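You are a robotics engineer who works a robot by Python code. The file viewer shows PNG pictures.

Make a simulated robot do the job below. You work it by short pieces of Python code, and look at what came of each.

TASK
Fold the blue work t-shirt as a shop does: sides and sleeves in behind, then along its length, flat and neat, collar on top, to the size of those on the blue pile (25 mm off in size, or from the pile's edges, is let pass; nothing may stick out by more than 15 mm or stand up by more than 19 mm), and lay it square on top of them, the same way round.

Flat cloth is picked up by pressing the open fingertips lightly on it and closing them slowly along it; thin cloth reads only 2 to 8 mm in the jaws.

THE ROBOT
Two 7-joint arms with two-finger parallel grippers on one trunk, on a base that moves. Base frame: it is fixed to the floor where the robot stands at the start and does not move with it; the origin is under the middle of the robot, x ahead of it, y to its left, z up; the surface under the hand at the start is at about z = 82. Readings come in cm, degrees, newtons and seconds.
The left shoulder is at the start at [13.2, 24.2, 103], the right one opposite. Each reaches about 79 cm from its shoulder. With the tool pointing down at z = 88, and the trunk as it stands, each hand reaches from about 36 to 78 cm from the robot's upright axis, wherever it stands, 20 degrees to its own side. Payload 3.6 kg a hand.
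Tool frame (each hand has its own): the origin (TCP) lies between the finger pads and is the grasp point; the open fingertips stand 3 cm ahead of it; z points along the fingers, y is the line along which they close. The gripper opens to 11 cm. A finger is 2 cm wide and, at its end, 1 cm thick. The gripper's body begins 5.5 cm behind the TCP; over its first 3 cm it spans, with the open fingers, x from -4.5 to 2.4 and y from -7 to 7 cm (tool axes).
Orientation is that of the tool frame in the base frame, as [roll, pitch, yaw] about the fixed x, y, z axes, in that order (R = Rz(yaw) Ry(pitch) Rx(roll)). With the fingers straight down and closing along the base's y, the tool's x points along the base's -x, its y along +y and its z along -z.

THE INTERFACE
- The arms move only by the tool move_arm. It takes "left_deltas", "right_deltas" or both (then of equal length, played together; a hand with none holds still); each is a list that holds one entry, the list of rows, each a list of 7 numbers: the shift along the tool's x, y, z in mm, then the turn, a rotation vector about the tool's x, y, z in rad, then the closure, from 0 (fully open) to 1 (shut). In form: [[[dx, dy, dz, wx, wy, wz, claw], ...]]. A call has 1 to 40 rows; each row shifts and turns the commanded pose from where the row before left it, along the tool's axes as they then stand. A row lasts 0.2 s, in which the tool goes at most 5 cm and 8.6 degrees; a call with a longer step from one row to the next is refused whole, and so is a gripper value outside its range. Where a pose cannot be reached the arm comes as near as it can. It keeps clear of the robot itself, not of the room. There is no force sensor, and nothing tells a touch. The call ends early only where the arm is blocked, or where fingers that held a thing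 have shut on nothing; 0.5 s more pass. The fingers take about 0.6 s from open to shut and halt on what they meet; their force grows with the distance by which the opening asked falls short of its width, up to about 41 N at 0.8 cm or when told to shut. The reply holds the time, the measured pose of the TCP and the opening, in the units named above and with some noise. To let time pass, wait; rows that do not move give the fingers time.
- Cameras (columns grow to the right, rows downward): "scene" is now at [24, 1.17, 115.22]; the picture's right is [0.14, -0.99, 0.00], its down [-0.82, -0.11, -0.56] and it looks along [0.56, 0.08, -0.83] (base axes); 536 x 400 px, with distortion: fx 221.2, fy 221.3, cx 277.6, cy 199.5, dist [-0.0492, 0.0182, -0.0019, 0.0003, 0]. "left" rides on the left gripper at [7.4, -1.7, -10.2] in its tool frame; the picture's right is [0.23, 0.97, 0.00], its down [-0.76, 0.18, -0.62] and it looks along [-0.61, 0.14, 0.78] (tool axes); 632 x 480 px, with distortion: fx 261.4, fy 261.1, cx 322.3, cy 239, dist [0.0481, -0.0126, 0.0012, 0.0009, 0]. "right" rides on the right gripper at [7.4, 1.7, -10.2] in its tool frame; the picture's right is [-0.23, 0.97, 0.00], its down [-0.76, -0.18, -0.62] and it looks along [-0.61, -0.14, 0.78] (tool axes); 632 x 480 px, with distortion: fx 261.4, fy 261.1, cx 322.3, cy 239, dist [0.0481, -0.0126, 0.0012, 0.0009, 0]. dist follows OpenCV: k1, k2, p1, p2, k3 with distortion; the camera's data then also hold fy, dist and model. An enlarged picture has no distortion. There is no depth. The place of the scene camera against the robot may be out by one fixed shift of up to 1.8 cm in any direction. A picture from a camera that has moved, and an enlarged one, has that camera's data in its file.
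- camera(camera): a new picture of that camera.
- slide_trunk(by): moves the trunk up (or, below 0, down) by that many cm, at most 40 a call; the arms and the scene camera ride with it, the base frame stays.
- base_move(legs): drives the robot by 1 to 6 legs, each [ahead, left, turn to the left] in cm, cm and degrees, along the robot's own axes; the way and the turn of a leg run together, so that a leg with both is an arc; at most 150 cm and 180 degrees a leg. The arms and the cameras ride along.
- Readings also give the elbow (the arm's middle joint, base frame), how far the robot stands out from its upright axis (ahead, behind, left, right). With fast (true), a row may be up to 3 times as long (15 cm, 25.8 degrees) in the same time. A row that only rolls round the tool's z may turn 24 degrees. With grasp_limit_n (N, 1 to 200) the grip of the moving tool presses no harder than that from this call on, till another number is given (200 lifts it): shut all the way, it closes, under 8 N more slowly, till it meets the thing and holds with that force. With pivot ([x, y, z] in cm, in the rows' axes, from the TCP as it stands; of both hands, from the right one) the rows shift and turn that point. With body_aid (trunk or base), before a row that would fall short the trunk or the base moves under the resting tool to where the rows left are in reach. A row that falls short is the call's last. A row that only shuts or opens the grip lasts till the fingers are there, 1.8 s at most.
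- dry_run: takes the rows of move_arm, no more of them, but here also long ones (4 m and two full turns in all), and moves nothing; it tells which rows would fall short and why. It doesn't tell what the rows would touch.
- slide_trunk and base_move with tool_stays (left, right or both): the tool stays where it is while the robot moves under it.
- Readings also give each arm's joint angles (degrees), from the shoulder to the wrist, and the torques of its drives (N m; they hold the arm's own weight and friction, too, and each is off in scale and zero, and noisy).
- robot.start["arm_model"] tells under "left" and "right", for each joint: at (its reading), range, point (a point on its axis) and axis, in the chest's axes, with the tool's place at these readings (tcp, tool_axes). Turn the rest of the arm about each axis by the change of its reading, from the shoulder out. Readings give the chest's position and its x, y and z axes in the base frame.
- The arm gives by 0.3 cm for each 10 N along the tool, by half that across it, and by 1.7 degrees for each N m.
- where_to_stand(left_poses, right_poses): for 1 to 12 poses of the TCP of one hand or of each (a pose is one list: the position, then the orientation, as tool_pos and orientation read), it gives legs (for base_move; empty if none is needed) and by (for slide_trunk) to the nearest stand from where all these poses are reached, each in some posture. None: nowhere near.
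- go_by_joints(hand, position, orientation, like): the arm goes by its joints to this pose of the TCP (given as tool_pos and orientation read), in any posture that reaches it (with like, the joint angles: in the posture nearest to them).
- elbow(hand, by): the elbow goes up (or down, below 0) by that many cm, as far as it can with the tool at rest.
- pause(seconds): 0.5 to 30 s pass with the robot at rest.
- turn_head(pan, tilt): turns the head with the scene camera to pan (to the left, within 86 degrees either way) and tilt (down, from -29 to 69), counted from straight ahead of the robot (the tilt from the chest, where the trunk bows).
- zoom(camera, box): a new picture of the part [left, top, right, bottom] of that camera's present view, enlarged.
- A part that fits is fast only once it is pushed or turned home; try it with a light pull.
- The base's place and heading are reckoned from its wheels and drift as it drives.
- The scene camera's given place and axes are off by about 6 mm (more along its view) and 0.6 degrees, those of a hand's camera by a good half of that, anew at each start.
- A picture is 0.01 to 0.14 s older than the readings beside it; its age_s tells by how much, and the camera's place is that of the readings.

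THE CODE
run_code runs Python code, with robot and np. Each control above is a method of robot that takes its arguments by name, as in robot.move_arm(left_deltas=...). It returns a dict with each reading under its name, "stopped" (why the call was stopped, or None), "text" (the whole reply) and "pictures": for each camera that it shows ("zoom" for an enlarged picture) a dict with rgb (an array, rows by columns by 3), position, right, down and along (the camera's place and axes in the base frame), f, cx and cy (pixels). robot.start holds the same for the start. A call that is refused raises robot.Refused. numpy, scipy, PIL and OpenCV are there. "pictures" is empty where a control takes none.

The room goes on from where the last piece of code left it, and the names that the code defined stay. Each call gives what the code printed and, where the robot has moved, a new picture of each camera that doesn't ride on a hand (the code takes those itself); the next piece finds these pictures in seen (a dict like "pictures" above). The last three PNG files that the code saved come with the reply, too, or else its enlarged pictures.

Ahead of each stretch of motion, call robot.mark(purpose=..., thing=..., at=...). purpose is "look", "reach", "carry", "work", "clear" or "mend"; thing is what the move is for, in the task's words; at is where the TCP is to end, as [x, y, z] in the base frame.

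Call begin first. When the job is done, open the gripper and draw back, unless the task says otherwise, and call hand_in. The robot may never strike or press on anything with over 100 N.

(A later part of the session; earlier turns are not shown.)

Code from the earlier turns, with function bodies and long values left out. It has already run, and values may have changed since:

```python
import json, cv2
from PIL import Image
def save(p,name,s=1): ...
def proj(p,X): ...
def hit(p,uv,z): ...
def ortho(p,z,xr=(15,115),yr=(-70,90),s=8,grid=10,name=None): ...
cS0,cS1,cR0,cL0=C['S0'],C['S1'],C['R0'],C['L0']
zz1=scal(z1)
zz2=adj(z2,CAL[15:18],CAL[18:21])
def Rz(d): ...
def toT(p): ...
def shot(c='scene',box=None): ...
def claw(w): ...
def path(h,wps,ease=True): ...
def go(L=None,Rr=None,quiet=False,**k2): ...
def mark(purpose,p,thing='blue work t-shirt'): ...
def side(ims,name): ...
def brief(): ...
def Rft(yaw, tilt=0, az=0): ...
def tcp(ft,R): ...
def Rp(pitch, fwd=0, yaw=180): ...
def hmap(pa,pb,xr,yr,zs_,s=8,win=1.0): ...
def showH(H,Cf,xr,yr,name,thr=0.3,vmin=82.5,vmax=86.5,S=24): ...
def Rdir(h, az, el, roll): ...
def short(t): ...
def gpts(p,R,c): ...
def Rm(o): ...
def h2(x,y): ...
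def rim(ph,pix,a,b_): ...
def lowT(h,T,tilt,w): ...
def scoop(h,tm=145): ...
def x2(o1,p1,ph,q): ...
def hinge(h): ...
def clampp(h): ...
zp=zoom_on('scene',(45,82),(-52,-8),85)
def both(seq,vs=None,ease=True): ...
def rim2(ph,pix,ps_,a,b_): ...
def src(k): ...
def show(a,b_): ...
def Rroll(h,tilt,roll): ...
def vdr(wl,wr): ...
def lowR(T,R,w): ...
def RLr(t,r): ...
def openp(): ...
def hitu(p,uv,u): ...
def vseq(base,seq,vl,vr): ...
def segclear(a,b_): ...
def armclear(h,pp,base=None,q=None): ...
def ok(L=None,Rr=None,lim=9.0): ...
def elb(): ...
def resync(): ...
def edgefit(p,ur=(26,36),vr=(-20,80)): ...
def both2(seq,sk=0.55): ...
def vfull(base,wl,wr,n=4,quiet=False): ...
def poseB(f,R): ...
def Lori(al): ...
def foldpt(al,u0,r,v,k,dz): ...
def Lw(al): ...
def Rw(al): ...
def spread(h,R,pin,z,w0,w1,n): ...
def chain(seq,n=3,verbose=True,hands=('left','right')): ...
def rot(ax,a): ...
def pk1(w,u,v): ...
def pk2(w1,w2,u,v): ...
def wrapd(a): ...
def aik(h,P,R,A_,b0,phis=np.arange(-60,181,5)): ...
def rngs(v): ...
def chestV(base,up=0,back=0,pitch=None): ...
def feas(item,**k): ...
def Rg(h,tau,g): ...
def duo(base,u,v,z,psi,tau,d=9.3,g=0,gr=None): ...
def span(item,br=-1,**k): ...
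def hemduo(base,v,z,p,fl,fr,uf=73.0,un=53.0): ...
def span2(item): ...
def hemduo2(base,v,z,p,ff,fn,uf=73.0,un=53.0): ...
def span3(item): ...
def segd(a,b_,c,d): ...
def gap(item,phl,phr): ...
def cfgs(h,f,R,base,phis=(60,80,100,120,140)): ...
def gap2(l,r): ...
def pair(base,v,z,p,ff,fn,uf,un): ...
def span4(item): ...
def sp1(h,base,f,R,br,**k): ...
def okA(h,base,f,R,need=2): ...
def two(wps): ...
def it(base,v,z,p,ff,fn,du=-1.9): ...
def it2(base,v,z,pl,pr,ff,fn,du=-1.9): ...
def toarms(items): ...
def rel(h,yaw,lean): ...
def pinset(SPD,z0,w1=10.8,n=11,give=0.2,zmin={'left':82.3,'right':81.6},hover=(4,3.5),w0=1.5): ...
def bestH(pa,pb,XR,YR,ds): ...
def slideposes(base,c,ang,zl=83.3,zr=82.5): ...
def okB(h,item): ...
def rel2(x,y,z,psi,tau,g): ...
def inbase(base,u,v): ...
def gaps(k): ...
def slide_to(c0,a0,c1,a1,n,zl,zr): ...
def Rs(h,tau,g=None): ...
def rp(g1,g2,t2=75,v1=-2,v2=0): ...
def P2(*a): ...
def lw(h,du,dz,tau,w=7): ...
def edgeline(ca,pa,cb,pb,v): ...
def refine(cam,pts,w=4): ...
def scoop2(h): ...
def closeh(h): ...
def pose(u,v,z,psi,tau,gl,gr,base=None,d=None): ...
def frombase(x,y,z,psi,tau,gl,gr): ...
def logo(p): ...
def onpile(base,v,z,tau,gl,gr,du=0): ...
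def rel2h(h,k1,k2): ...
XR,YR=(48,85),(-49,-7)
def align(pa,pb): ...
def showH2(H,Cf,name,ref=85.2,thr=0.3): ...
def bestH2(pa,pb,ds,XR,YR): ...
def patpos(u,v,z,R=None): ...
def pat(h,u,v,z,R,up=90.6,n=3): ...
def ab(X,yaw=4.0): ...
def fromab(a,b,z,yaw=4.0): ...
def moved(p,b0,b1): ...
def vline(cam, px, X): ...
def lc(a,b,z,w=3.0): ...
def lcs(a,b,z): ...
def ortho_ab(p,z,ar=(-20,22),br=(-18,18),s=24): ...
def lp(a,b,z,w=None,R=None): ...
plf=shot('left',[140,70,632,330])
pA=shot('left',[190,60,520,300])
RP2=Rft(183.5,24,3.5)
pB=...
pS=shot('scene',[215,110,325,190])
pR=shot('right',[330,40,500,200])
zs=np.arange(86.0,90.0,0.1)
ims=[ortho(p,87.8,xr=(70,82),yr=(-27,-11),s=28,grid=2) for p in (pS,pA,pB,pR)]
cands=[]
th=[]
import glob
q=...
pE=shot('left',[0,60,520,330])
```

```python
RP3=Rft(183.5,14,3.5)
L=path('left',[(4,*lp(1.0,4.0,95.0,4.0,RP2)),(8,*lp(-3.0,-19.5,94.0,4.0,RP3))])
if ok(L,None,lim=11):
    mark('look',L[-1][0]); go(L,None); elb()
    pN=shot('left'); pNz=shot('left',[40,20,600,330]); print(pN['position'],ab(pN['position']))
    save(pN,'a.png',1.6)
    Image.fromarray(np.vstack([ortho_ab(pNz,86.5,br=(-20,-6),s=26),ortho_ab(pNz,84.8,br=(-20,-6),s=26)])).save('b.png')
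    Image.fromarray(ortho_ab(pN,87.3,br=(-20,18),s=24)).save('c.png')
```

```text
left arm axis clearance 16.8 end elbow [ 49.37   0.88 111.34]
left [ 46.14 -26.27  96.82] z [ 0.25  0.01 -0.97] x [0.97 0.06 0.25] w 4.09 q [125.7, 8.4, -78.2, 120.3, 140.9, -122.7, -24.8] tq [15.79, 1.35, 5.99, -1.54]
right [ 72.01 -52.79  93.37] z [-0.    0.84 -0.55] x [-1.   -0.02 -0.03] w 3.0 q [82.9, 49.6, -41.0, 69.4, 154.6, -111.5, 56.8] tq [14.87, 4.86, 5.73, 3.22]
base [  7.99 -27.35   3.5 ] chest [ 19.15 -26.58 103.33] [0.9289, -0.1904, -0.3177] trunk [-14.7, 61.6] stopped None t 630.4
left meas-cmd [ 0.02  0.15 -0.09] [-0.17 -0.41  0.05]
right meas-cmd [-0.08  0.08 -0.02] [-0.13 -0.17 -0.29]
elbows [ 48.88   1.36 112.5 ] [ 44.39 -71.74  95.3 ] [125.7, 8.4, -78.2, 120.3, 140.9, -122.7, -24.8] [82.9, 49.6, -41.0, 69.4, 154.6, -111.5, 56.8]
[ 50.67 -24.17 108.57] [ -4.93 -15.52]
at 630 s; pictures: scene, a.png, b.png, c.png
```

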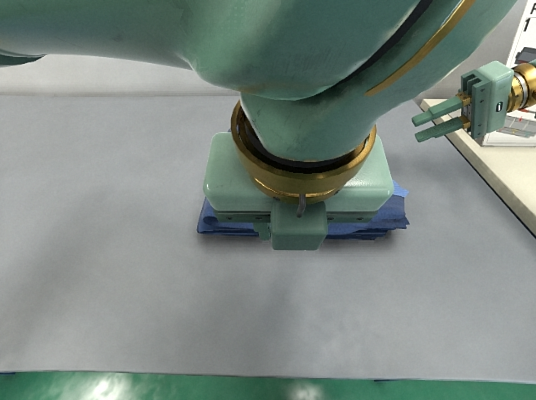

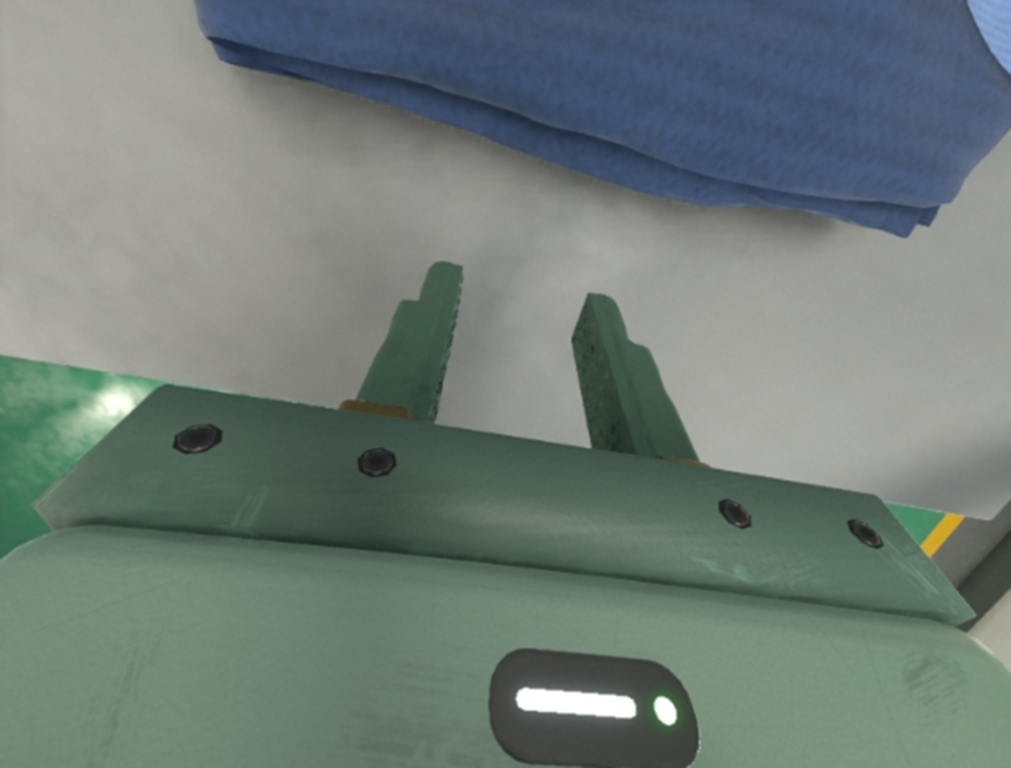

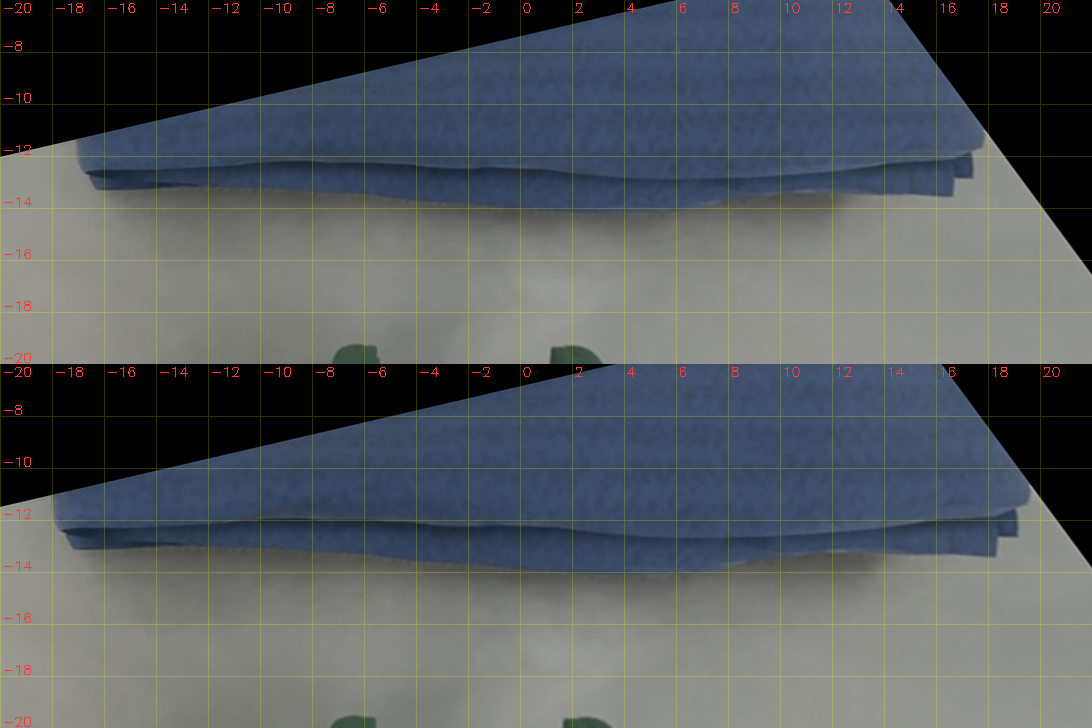

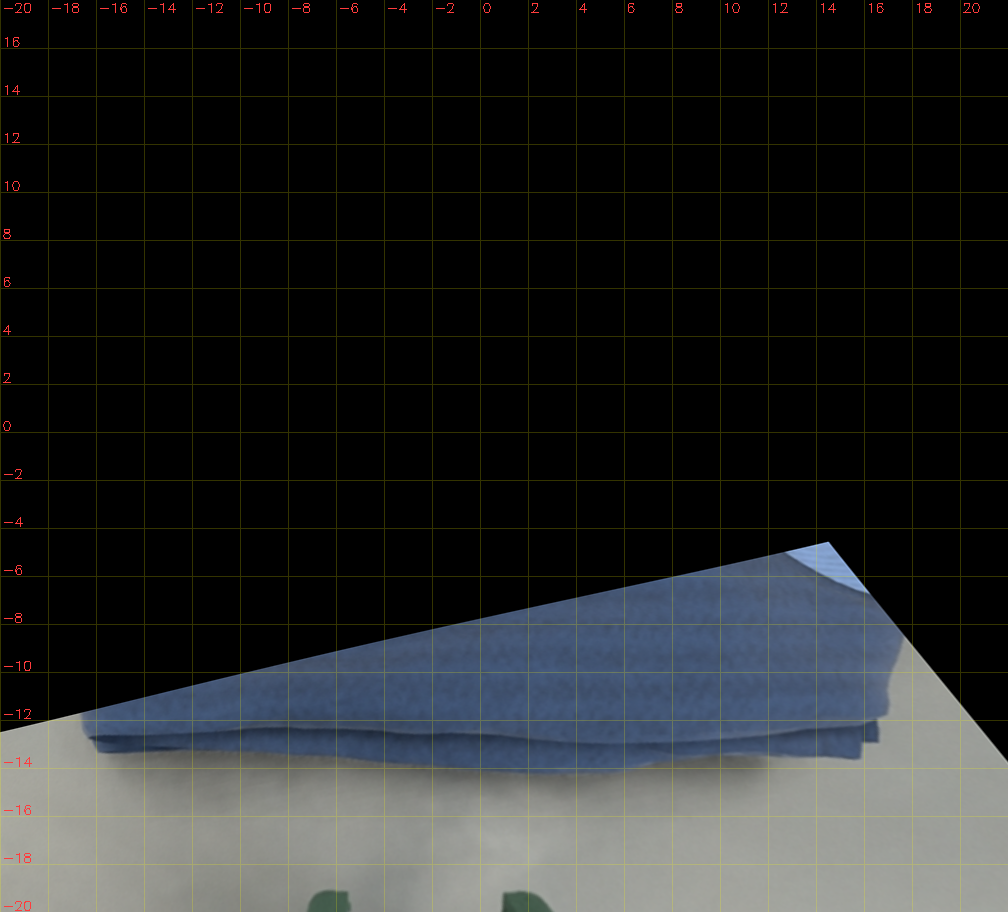

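```python
pNref=pNz
L=path('left',[(4,*lp(1.0,-17.6,88.5,5.0,RP3)),(3,*lp(2.0,-16.2,86.1,5.0,RP3))])
if ok(L,None,lim=11):
    mark('reach',L[-1][0]); go(L,None); elb()
    pl=shot('left',[120,60,520,330]); save(pl,'a.png',1.6); print(ab(pl['position']),pl['position'])
    Image.fromarray(ortho_ab(pl,86.3,ar=(-10,14),br=(-20,-8),s=40)).save('b.png')
    pr=shot('right'); save(pr,'c.png',1.5)
```

```text
left arm axis clearance 18.2 end elbow [ 50.65  -3.13 105.03]
left [ 49.76 -31.07  88.91] z [ 0.24  0.02 -0.97] x [0.97 0.06 0.24] w 5.06 q [111.1, 0.2, -83.7, 110.2, 124.9, -124.1, -28.1] tq [18.08, 0.3, 6.9, 0.08]
right [ 72.   -52.8   93.43] z [-0.    0.84 -0.55] x [-1.   -0.02 -0.03] w 3.0 q [82.8, 49.5, -41.0, 69.3, 154.6, -111.5, 56.7] tq [14.2, 3.99, 5.43, 2.58]
base [  7.99 -27.35   3.5 ] chest [ 19.07 -26.57 103.46] [0.9295, -0.1905, -0.316] trunk [-14.7, 61.6] stopped None t 632.3
left meas-cmd [ 0.01  0.1  -0.1 ] [0.18 0.21 0.05]
right meas-cmd [-0.09  0.06  0.04] [-0.13 -0.17 -0.29]
elbows [ 50.59  -3.05 104.69] [ 44.34 -71.64  95.48] [111.1, 0.2, -83.7, 110.2, 124.9, -124.1, -28.1] [82.8, 49.5, -41.0, 69.3, 154.6, -111.5, 56.7]
[  0.19 -12.15] [ 54.39 -29.04 100.62]
at 632 s; pictures: scene, a.png, b.png, c.png
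```

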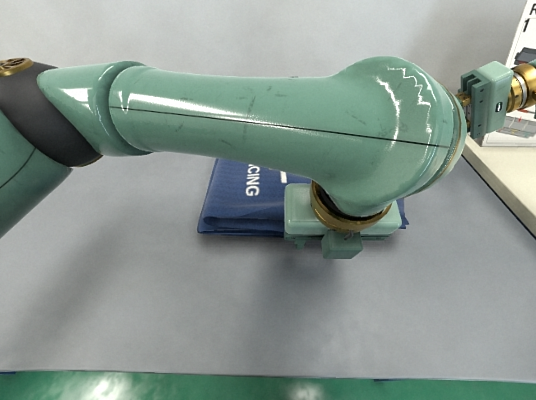

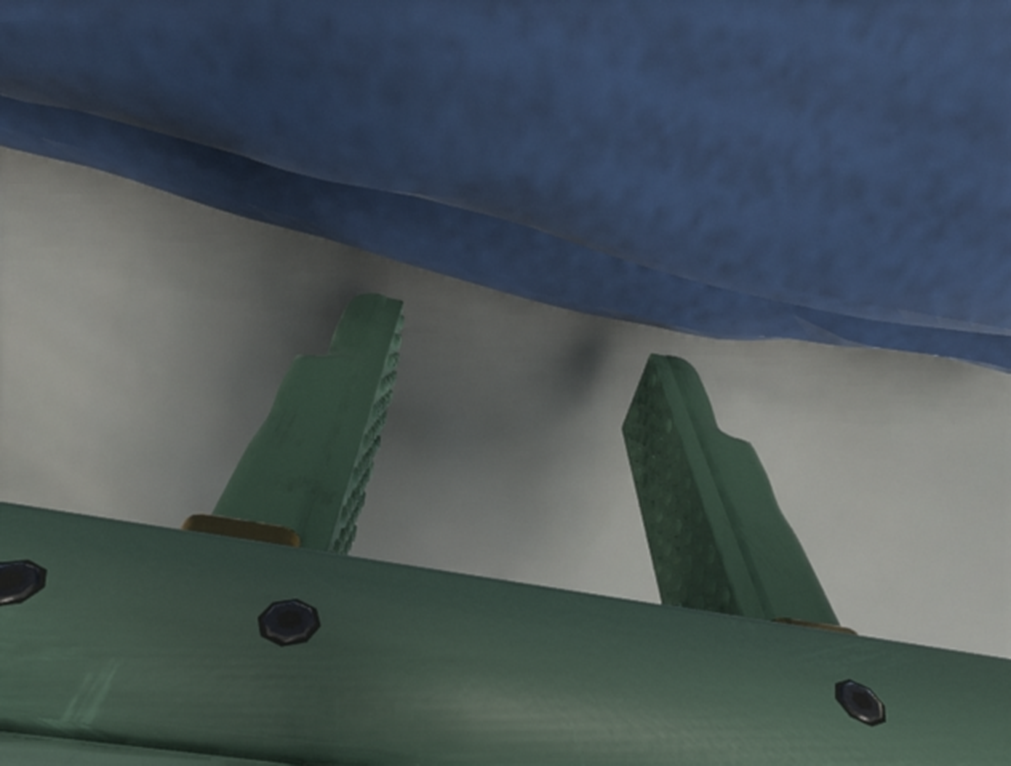

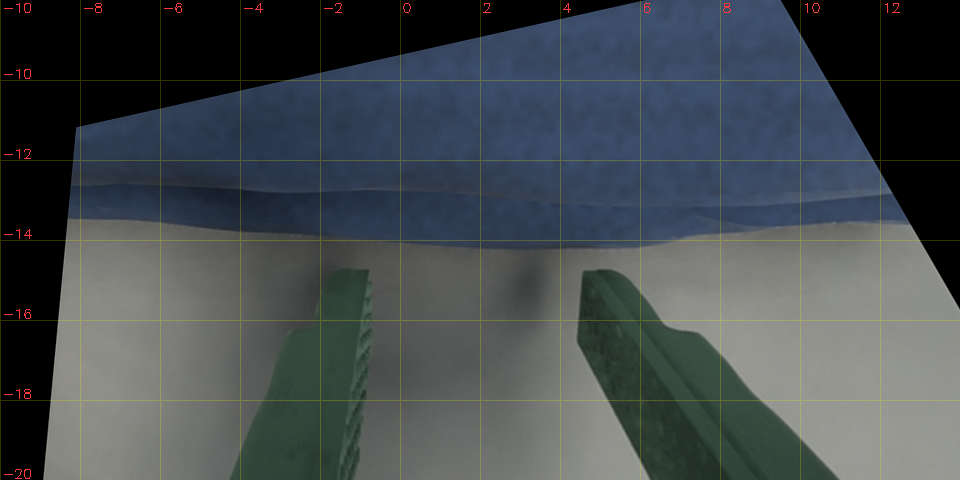

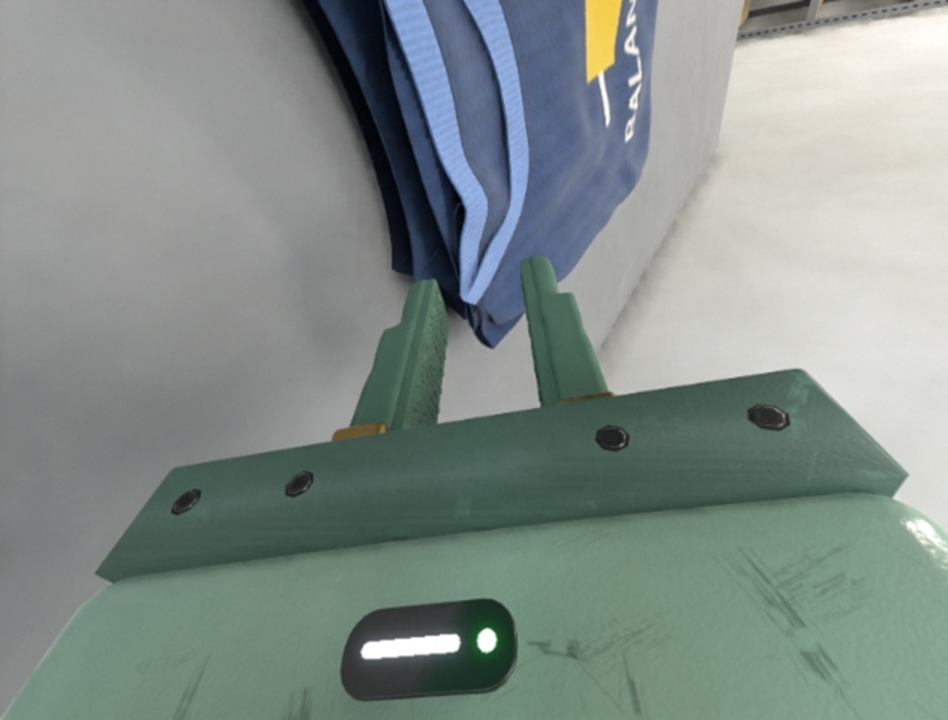

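```python
pl0=pl
L=path('left',[(2,*lp(2.0,-15.6,86.1,5.0,RP3)),(4,*lp(2.0,-14.55,86.25,5.0,RP3))])
if ok(L,None,lim=11):
    mark('work',L[-1][0]); go(L,None,quiet=True); brief()
    pl1=shot('left',[120,60,520,330])
    L=path('left',[(3,*lp(2.0,-16.2,86.6,5.0,RP3))]); mark('clear',L[-1][0]); go(L,None,quiet=True); brief()
    pl2=shot('left',[120,60,520,330]); save(pl2,'a.png',1.6)
    Image.fromarray(np.vstack([ortho_ab(p,86.3,ar=(-10,14),br=(-17,-9),s=40) for p in (pl0,pl1,pl2)])).save('b.png')
```

```text
left arm axis clearance 17.6 end elbow [ 50.64  -2.84 104.18]
l z=89.09 cmd=89.16 w=4.77 tq=[18.66, -0.26, 6.68, -0.04, -0.05, 0.06] | r z=93.38 cmd=93.39 w=3.0 tq=[14.44, 4.37, 5.59, 3.03, 0.83, 0.73]
l z=89.45 cmd=89.51 w=5.06 tq=[16.99, -0.22, 6.41, 0.08, -0.14, 0.15] | r z=93.38 cmd=93.39 w=3.0 tq=[15.0, 4.7, 5.5, 2.91, 0.8, 0.71]
at 636 s; pictures: scene, a.png, b.png
```

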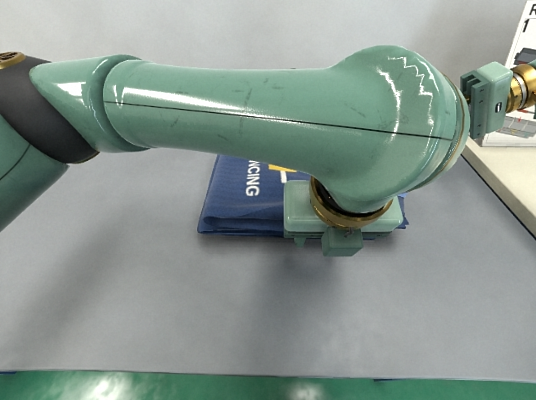

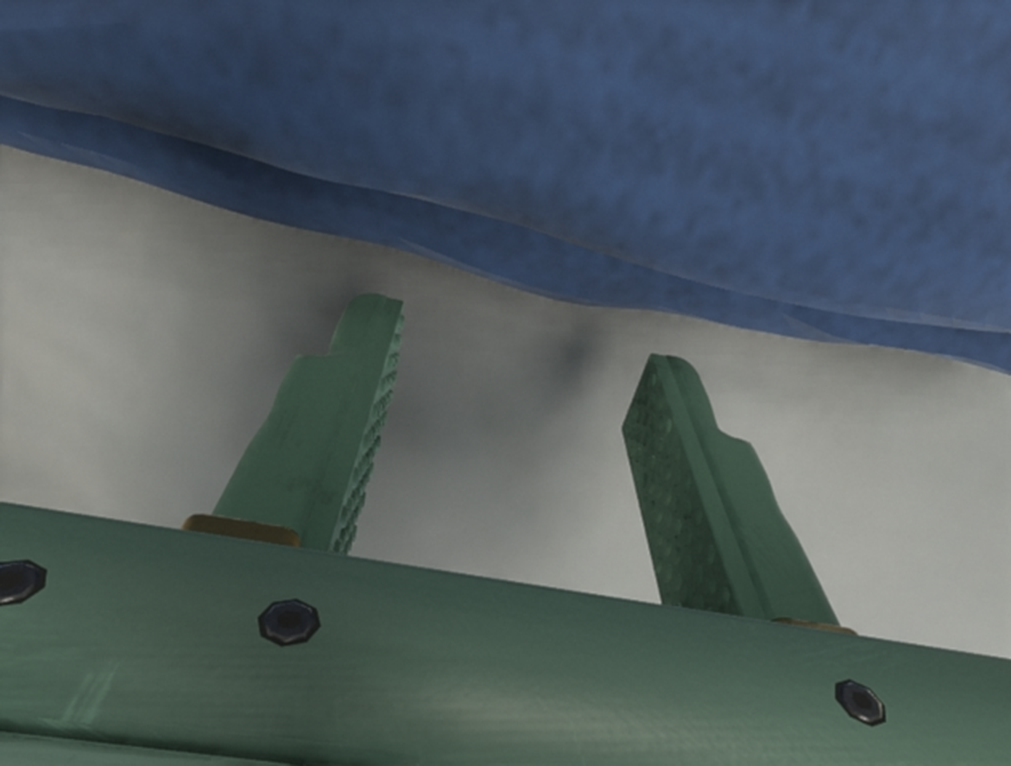

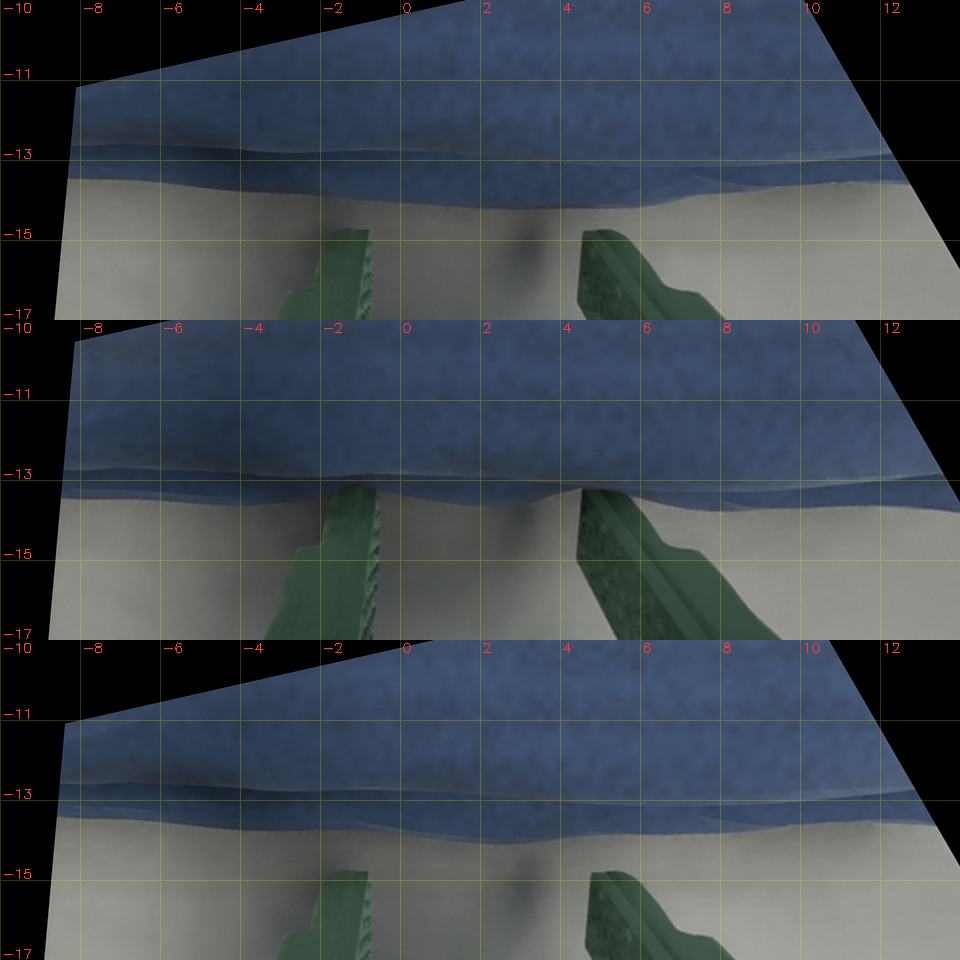

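```python
L=path('left',[(3,*lp(2.2,-15.8,86.1,1.4,RP3)),(4,*lp(2.2,-14.25,86.3,1.4,RP3)),(1,None,None,None)])
if ok(L,None,lim=11):
    mark('work',L[-1][0]); go(L,None,quiet=True); brief()
    pl1=shot('left',[120,60,520,330])
    L=path('left',[(3,*lp(2.0,-16.3,86.9,2.5,RP3)),(4,*lp(0,-17.5,92.5,5.0,RP3))]); mark('clear',L[-1][0]); go(L,None,quiet=True); brief()
    pl3=shot('left',[20,20,620,330]); save(pl3,'a.png',1.6); print(ab(pl3['position']),pl3['position'])
    Image.fromarray(np.vstack([ortho_ab(p,86.3,ar=(-20,20),br=(-17,-9),s=28) for p in (pNref,pl1,pl3)])).save('b.png')
```

```text
left arm axis clearance 17.6 end elbow [ 50.62  -2.97 104.3 ]
l z=89.19 cmd=89.21 w=1.34 tq=[17.86, 0.94, 6.72, 0.2, -0.14, 0.08] | r z=93.38 cmd=93.39 w=3.0 tq=[14.69, 4.42, 5.63, 2.8, 0.87, 0.67]
l z=95.37 cmd=95.41 w=5.04 tq=[17.33, 1.4, 6.11, -1.14, -0.03, 0.04] | r z=93.36 cmd=93.39 w=3.0 tq=[15.01, 4.64, 5.5, 3.43, 0.83, 0.72]
[ -1.83 -13.59] [ 52.82 -27.12 107.12]
at 639 s; pictures: scene, a.png, b.png
```

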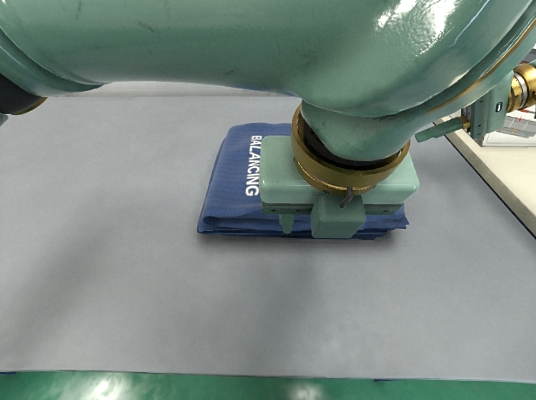

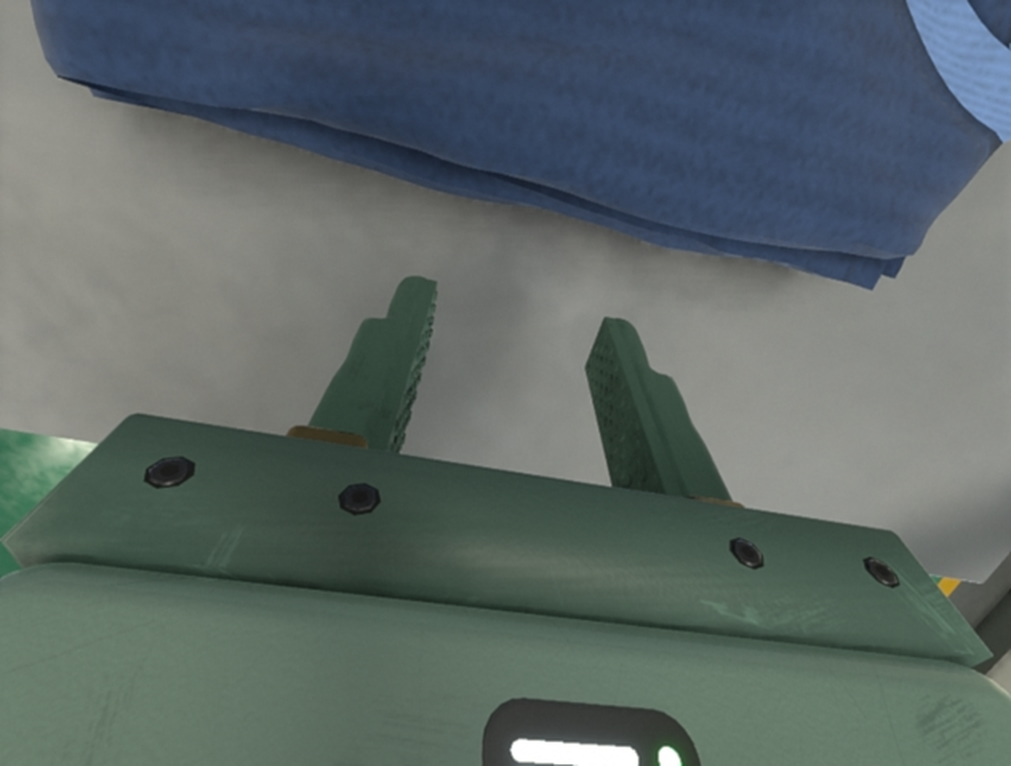

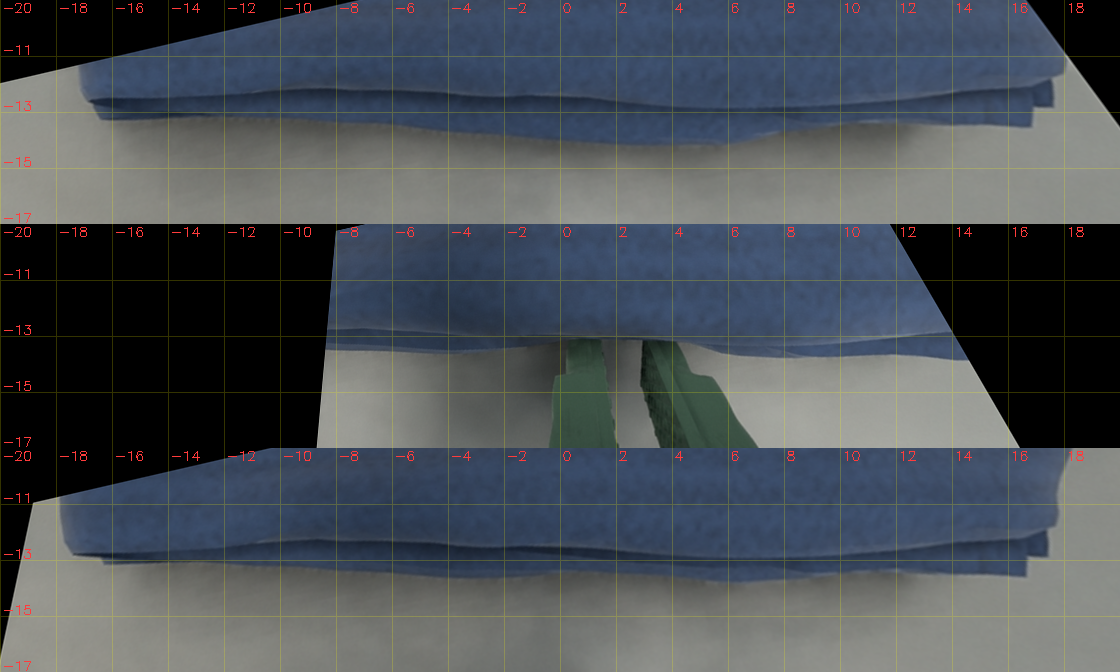

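```python
RLf=Rft(183.5,14,3.5); RRf=Rz(-8)@Rp(-40,8,0)
L=path('left',[(10,[50,0,101],RLf,0.0)])
Rr=path('right',[(10,[57,-56,100],RRf,0.0)])
if ok(L,Rr,lim=11):
    mark('clear',L[-1][0]); go(L,Rr); elb()
ps2=shot('scene',[200,100,420,265]); save(ps2,'a.png',2); pr=shot('right'); save(pr,'b.png',1.6); pl=shot('left'); save(pl,'c.png',1.4)
```

```text
left arm axis clearance 23.0 end elbow [ 35.3   24.17 107.7 ]
right arm axis clearance 13.5 end elbow [ 30.1  -80.98 102.24]
left [ 49.94   0.18 100.89] z [ 0.24  0.01 -0.97] x [0.97 0.06 0.24] w 10.94 q [122.1, 60.2, -68.4, 129.7, 154.1, -134.6, -58.6] tq [14.39, -2.37, 4.91, -1.46]
right [ 56.89 -55.88  99.98] z [ 0.23  0.61 -0.76] x [-0.97  0.23 -0.11] w 11.0 q [77.8, 84.1, -34.4, 117.0, 148.2, -93.6, 78.3] tq [6.45, 5.45, 5.74, -0.85]
base [  7.99 -27.35   3.5 ] chest [ 19.05 -26.57 103.42] [0.9294, -0.1905, -0.316] trunk [-14.7, 61.6] stopped None t 641.7
left meas-cmd [-0.06  0.18 -0.11] [-0.19 -0.01 -0.05]
right meas-cmd [-0.11  0.12 -0.02] [ 0.18 -0.23 -0.11]
elbows [ 34.77  24.45 108.09] [ 29.82 -81.01 102.39] [122.1, 60.2, -68.4, 129.7, 154.1, -134.6, -58.6] [77.8, 84.1, -34.4, 117.0, 148.2, -93.6, 78.3]
at 642 s; pictures: scene, a.png, b.png, c.png
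```

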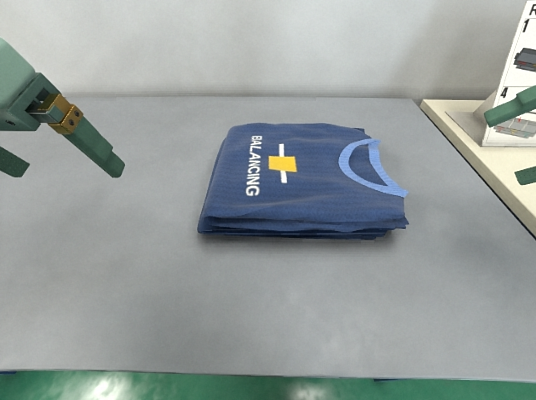

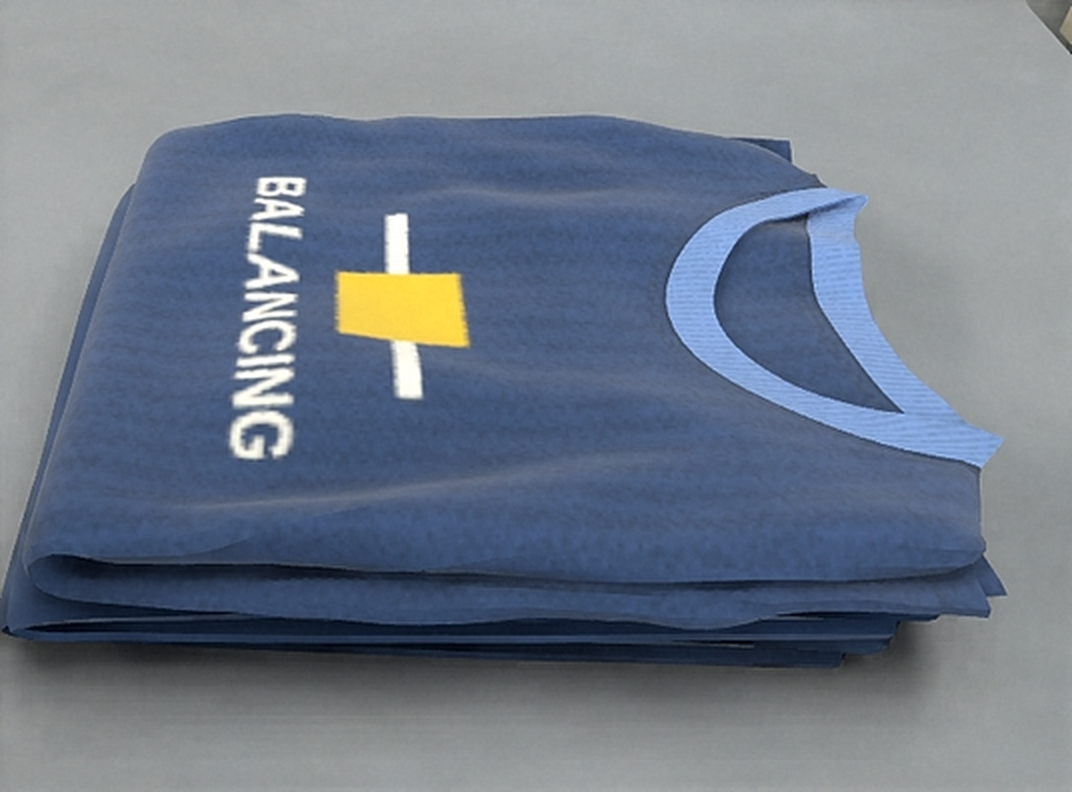

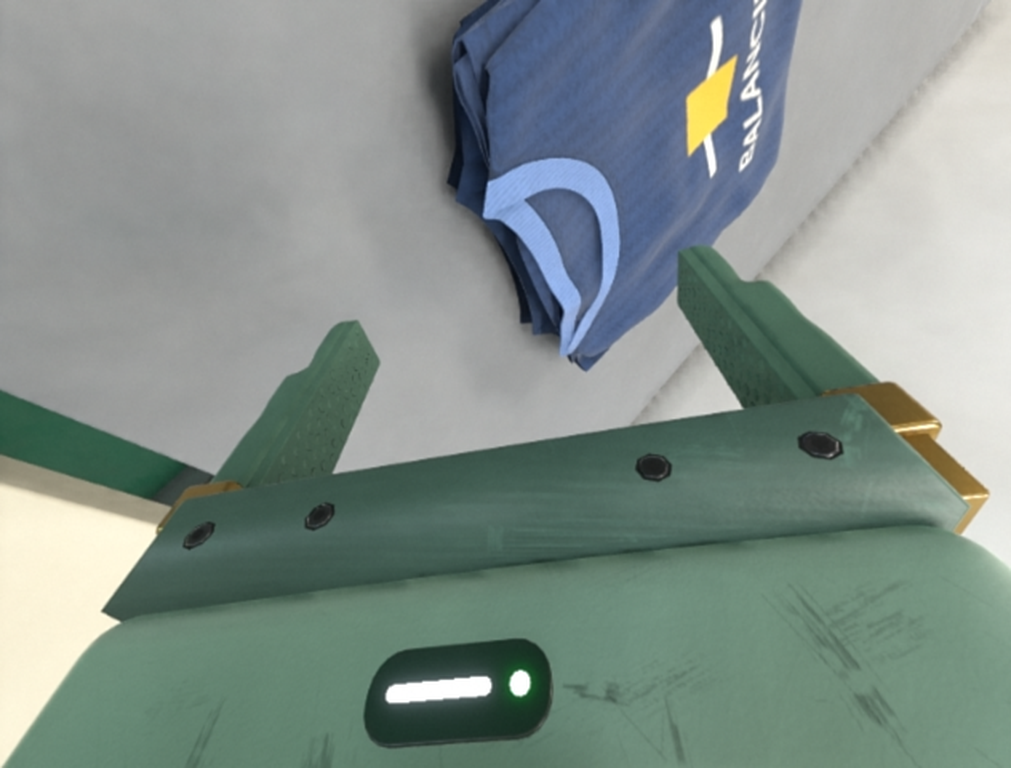

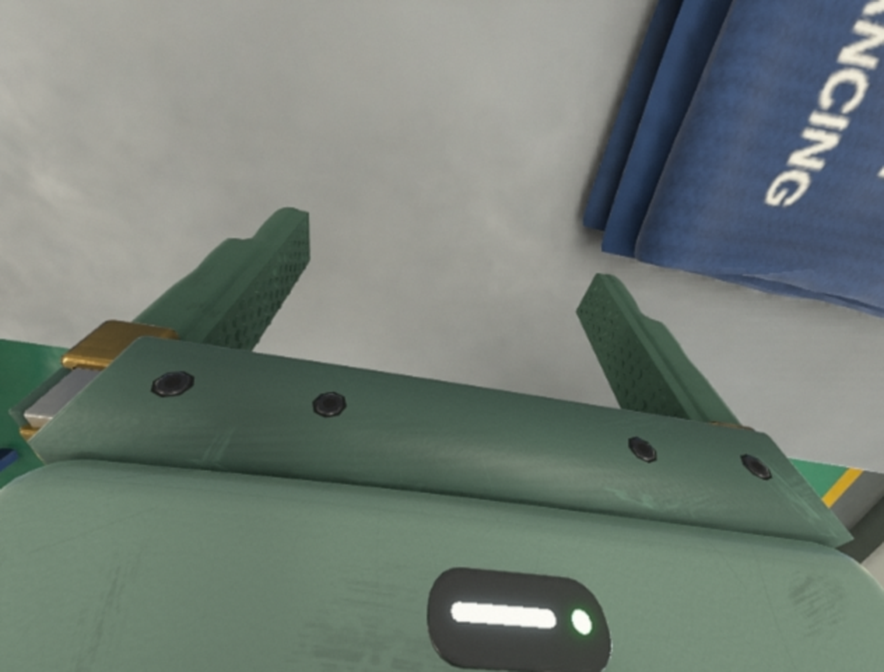

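```python
pw=shot('scene',[190,95,425,270]); pwn=shot('scene',[290,150,420,250]); prz=shot('right',[260,0,520,240]); plz=shot('left',[400,0,632,240])
zs=np.arange(85.8,90.0,0.1)
H,C=hmap(pw,prz,XR,YR,zs,s=8,win=1.2); showH(H,C,XR,YR,'a.png',thr=0.35,vmin=86,vmax=89.5)
xr,yr=(49,66),(-49,-7)
H2,C2=hmap(pl3,plz,xr,yr,zs,s=10,win=0.9); showH(H2,C2,xr,yr,'b1.png',thr=0.3,vmin=86,vmax=89.5)
H3,C3=hmap(pl3,prz,xr,yr,zs,s=10,win=0.9); showH(H3,C3,xr,yr,'b2.png',thr=0.3,vmin=86,vmax=89.5)
Image.fromarray(np.vstack([np.array(Image.open('b1.png')),np.array(Image.open('b2.png'))])).save('b.png')
save(shot('scene',[190,185,420,250]),'c.png',2)
```

```text
at 642 s; pictures: b2.png, b.png, c.png
```

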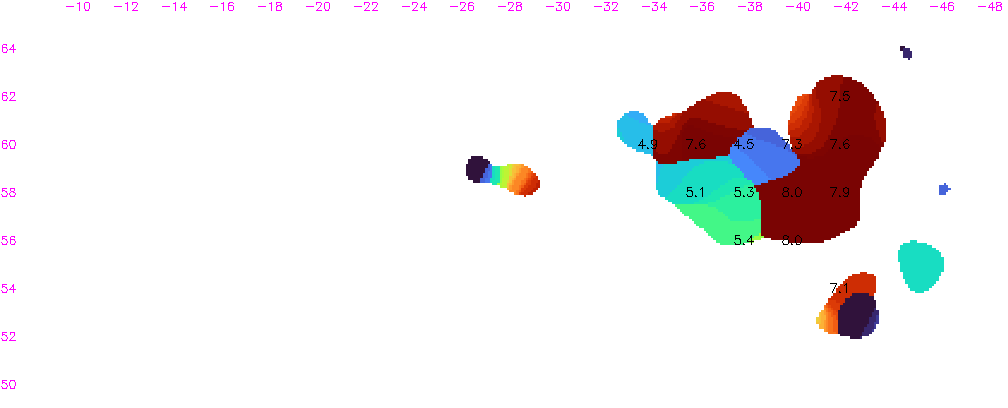

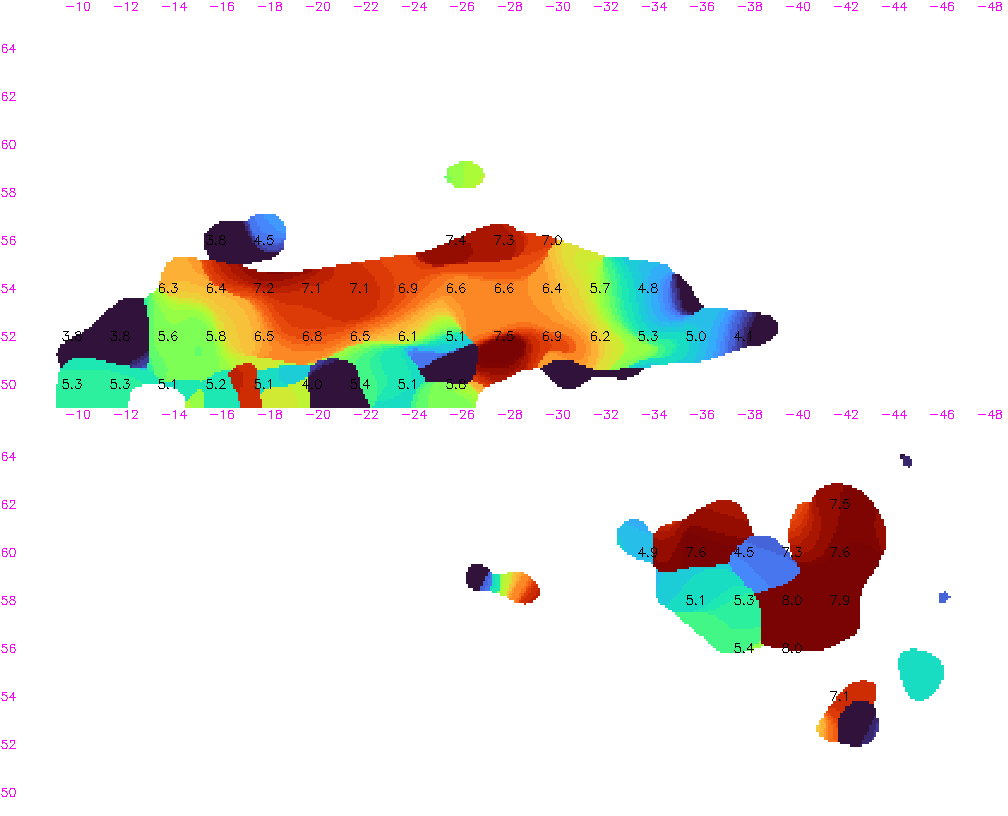

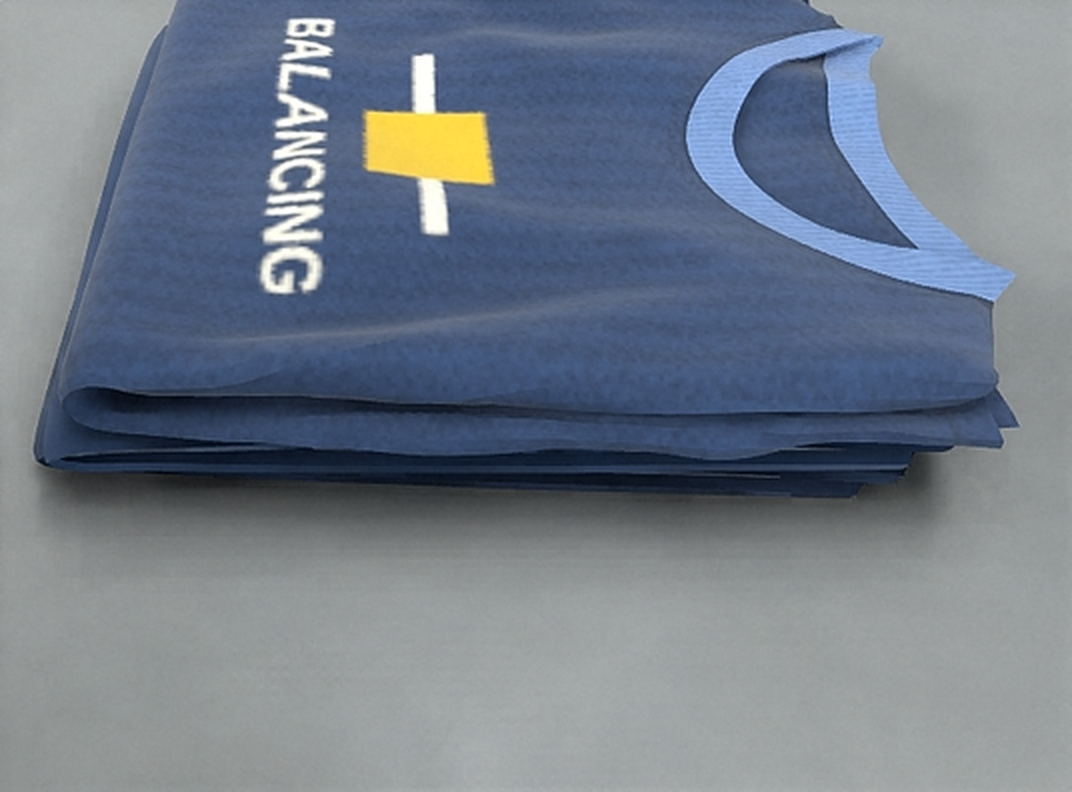

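```python
from scipy.optimize import minimize
pSn=shot('scene',[205,160,335,235]); pLn=shot('left',[440,40,632,230]); pSm=shot('scene',[225,130,315,205]); pRm=shot('right',[410,0,510,120]); pLm=shot('left',[520,0,632,160])
def cc(a_,b_,z,xr,yr,s=16):
    fa=ortho(a_,z,xr=xr,yr=yr,s=s,grid=0).mean(2); fb=ortho(b_,z,xr=xr,yr=yr,s=s,grid=0).mean(2)
    m=(fa>0)&(fb>0); return np.corrcoef(fa[m],fb[m])[0,1]
def sh(p,d):
    q=dict(p); q['position']=p['position']+np.array(d); return q
def best(a_,b_,xr,yr):
    e=b_['position'][:2]-a_['position'][:2]; e=e/np.linalg.norm(e); n=np.array([-e[1],e[0],0])
    r=max((cc(a_,sh(b_,n*t),z,xr,yr),z,t) for z in np.arange(86,89.6,0.15) for t in np.arange(-1.2,1.25,0.15))
    return np.round(r,2),np.round(n,2)
print('ALAN S-R',best(pSm,pRm,(65,73),(-21,-16.5)))
print('NC S-R',best(pSm,pRm,(62,68),(-21.5,-17)))
print('NC S-L',best(pSm,pLm,(62,68),(-21.5,-17)))
r,n=best(pSm,pLm,(56.5,62.5),(-22,-17.5)); print('NG S-L',r,n)
xr,yr=(49,66),(-37,-7)
H,C=hmap(pSn,sh(pLn,n*r[2]),xr,yr,np.arange(85.8,90,0.1),s=10,win=0.9); showH(H,C,xr,yr,'a.png',thr=0.25,vmin=86,vmax=89.5,S=32)
Image.fromarray(np.vstack([ortho(p,87.8,xr=xr,yr=yr,s=26,grid=2) for p in (pSn,sh(pLn,n*r[2]))])).save('b.png'); save(pLn,'c.png',1.6)
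```

```text
ALAN S-R (array([ 0.61, 87.95,  0.6 ]), array([0.91, 0.42, 0.  ]))
NC S-R (array([ 0.74, 87.65,  0.45]), array([0.91, 0.42, 0.  ]))
NC S-L (array([ 0.6 , 87.65,  1.2 ]), array([-0.78,  0.62,  0.  ]))
NG S-L [ 0.78 87.8   1.05] [-0.78  0.62  0.  ]
at 642 s; pictures: a.png, b.png, c.png
```

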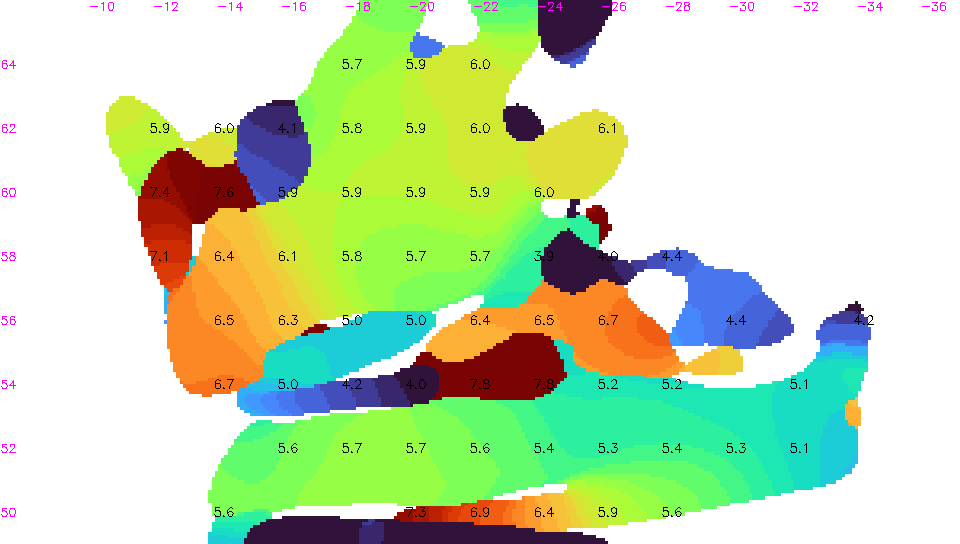

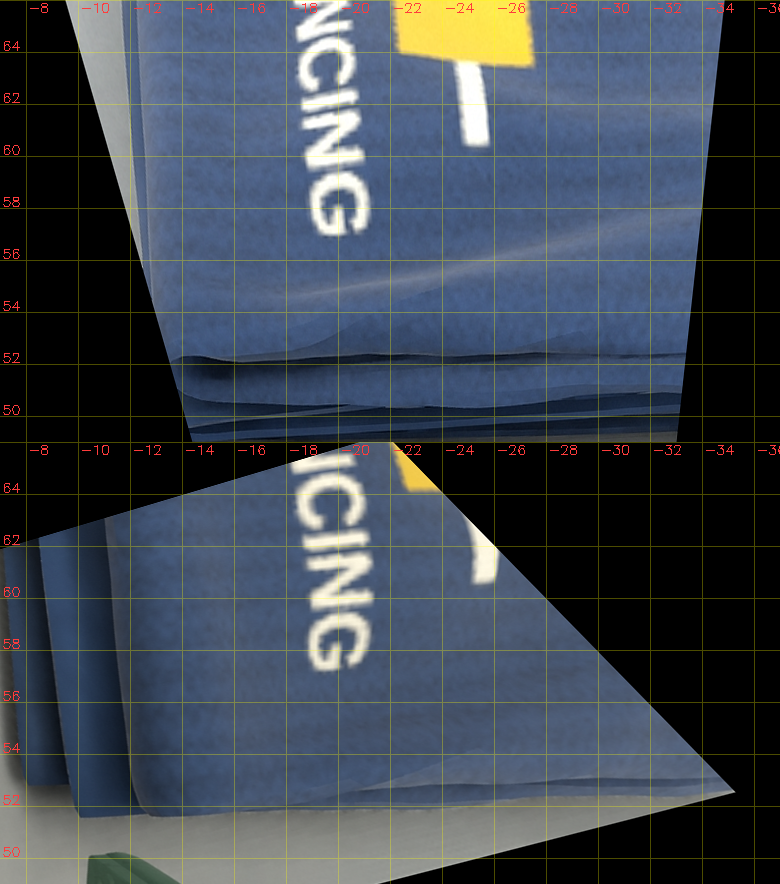

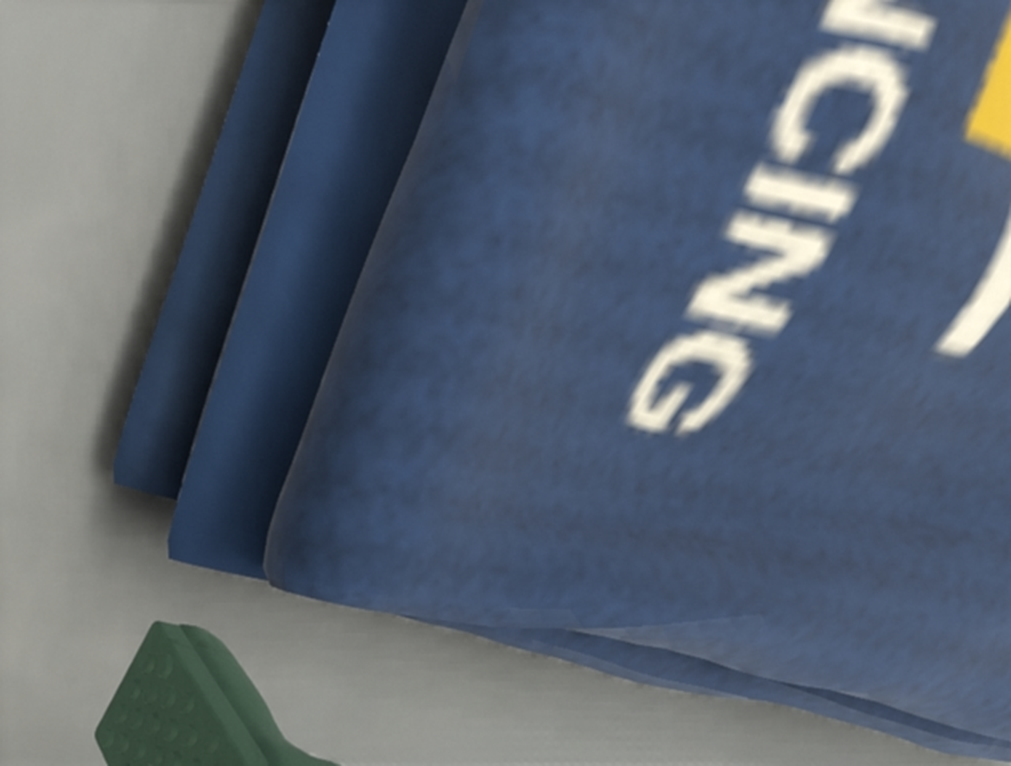

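```python
ps_b=shot('scene',[200,160,420,250])
RQ=Rft(192,4,12)
def lq(u,v,z,w=None): return tcp([u,v,z],RQ),RQ,(None if w is None else claw(w))
L=path('left',[(5,*lq(53.5,-14,95.0,7.0)),(4,*lq(55.7,-23.3,90.2,4.6)),(4,*lq(54.9,-23.5,87.0,4.6)),(2,None,None,None),(3,*lq(54.8,-23.4,91.0,4.6)),(5,*lq(52.5,-12,96.5,7.0))])
if ok(L,None,lim=11):
    mark('work',L[13][0]); go(L,None,quiet=True); brief()
ps_a=shot('scene',[200,160,420,250]); side([ps_b['rgb'],ps_a['rgb']],'a.png'); save(ps_a,'b.png',2); pl=shot('left'); save(pl,'c.png',1.6); print(pl['position'])
```

```text
left arm axis clearance 19.3 end elbow [ 44.18  14.84 111.09]
l z=99.39 cmd=99.49 w=6.97 tq=[18.18, -0.51, 5.81, -1.26, 0.03, 0.13] | r z=99.93 cmd=100.00 w=11.0 tq=[7.77, 5.47, 6.07, -0.2, 0.37, 0.63]
[ 58.31  -8.83 110.15]
at 647 s; pictures: scene, a.png, b.png, c.png
```

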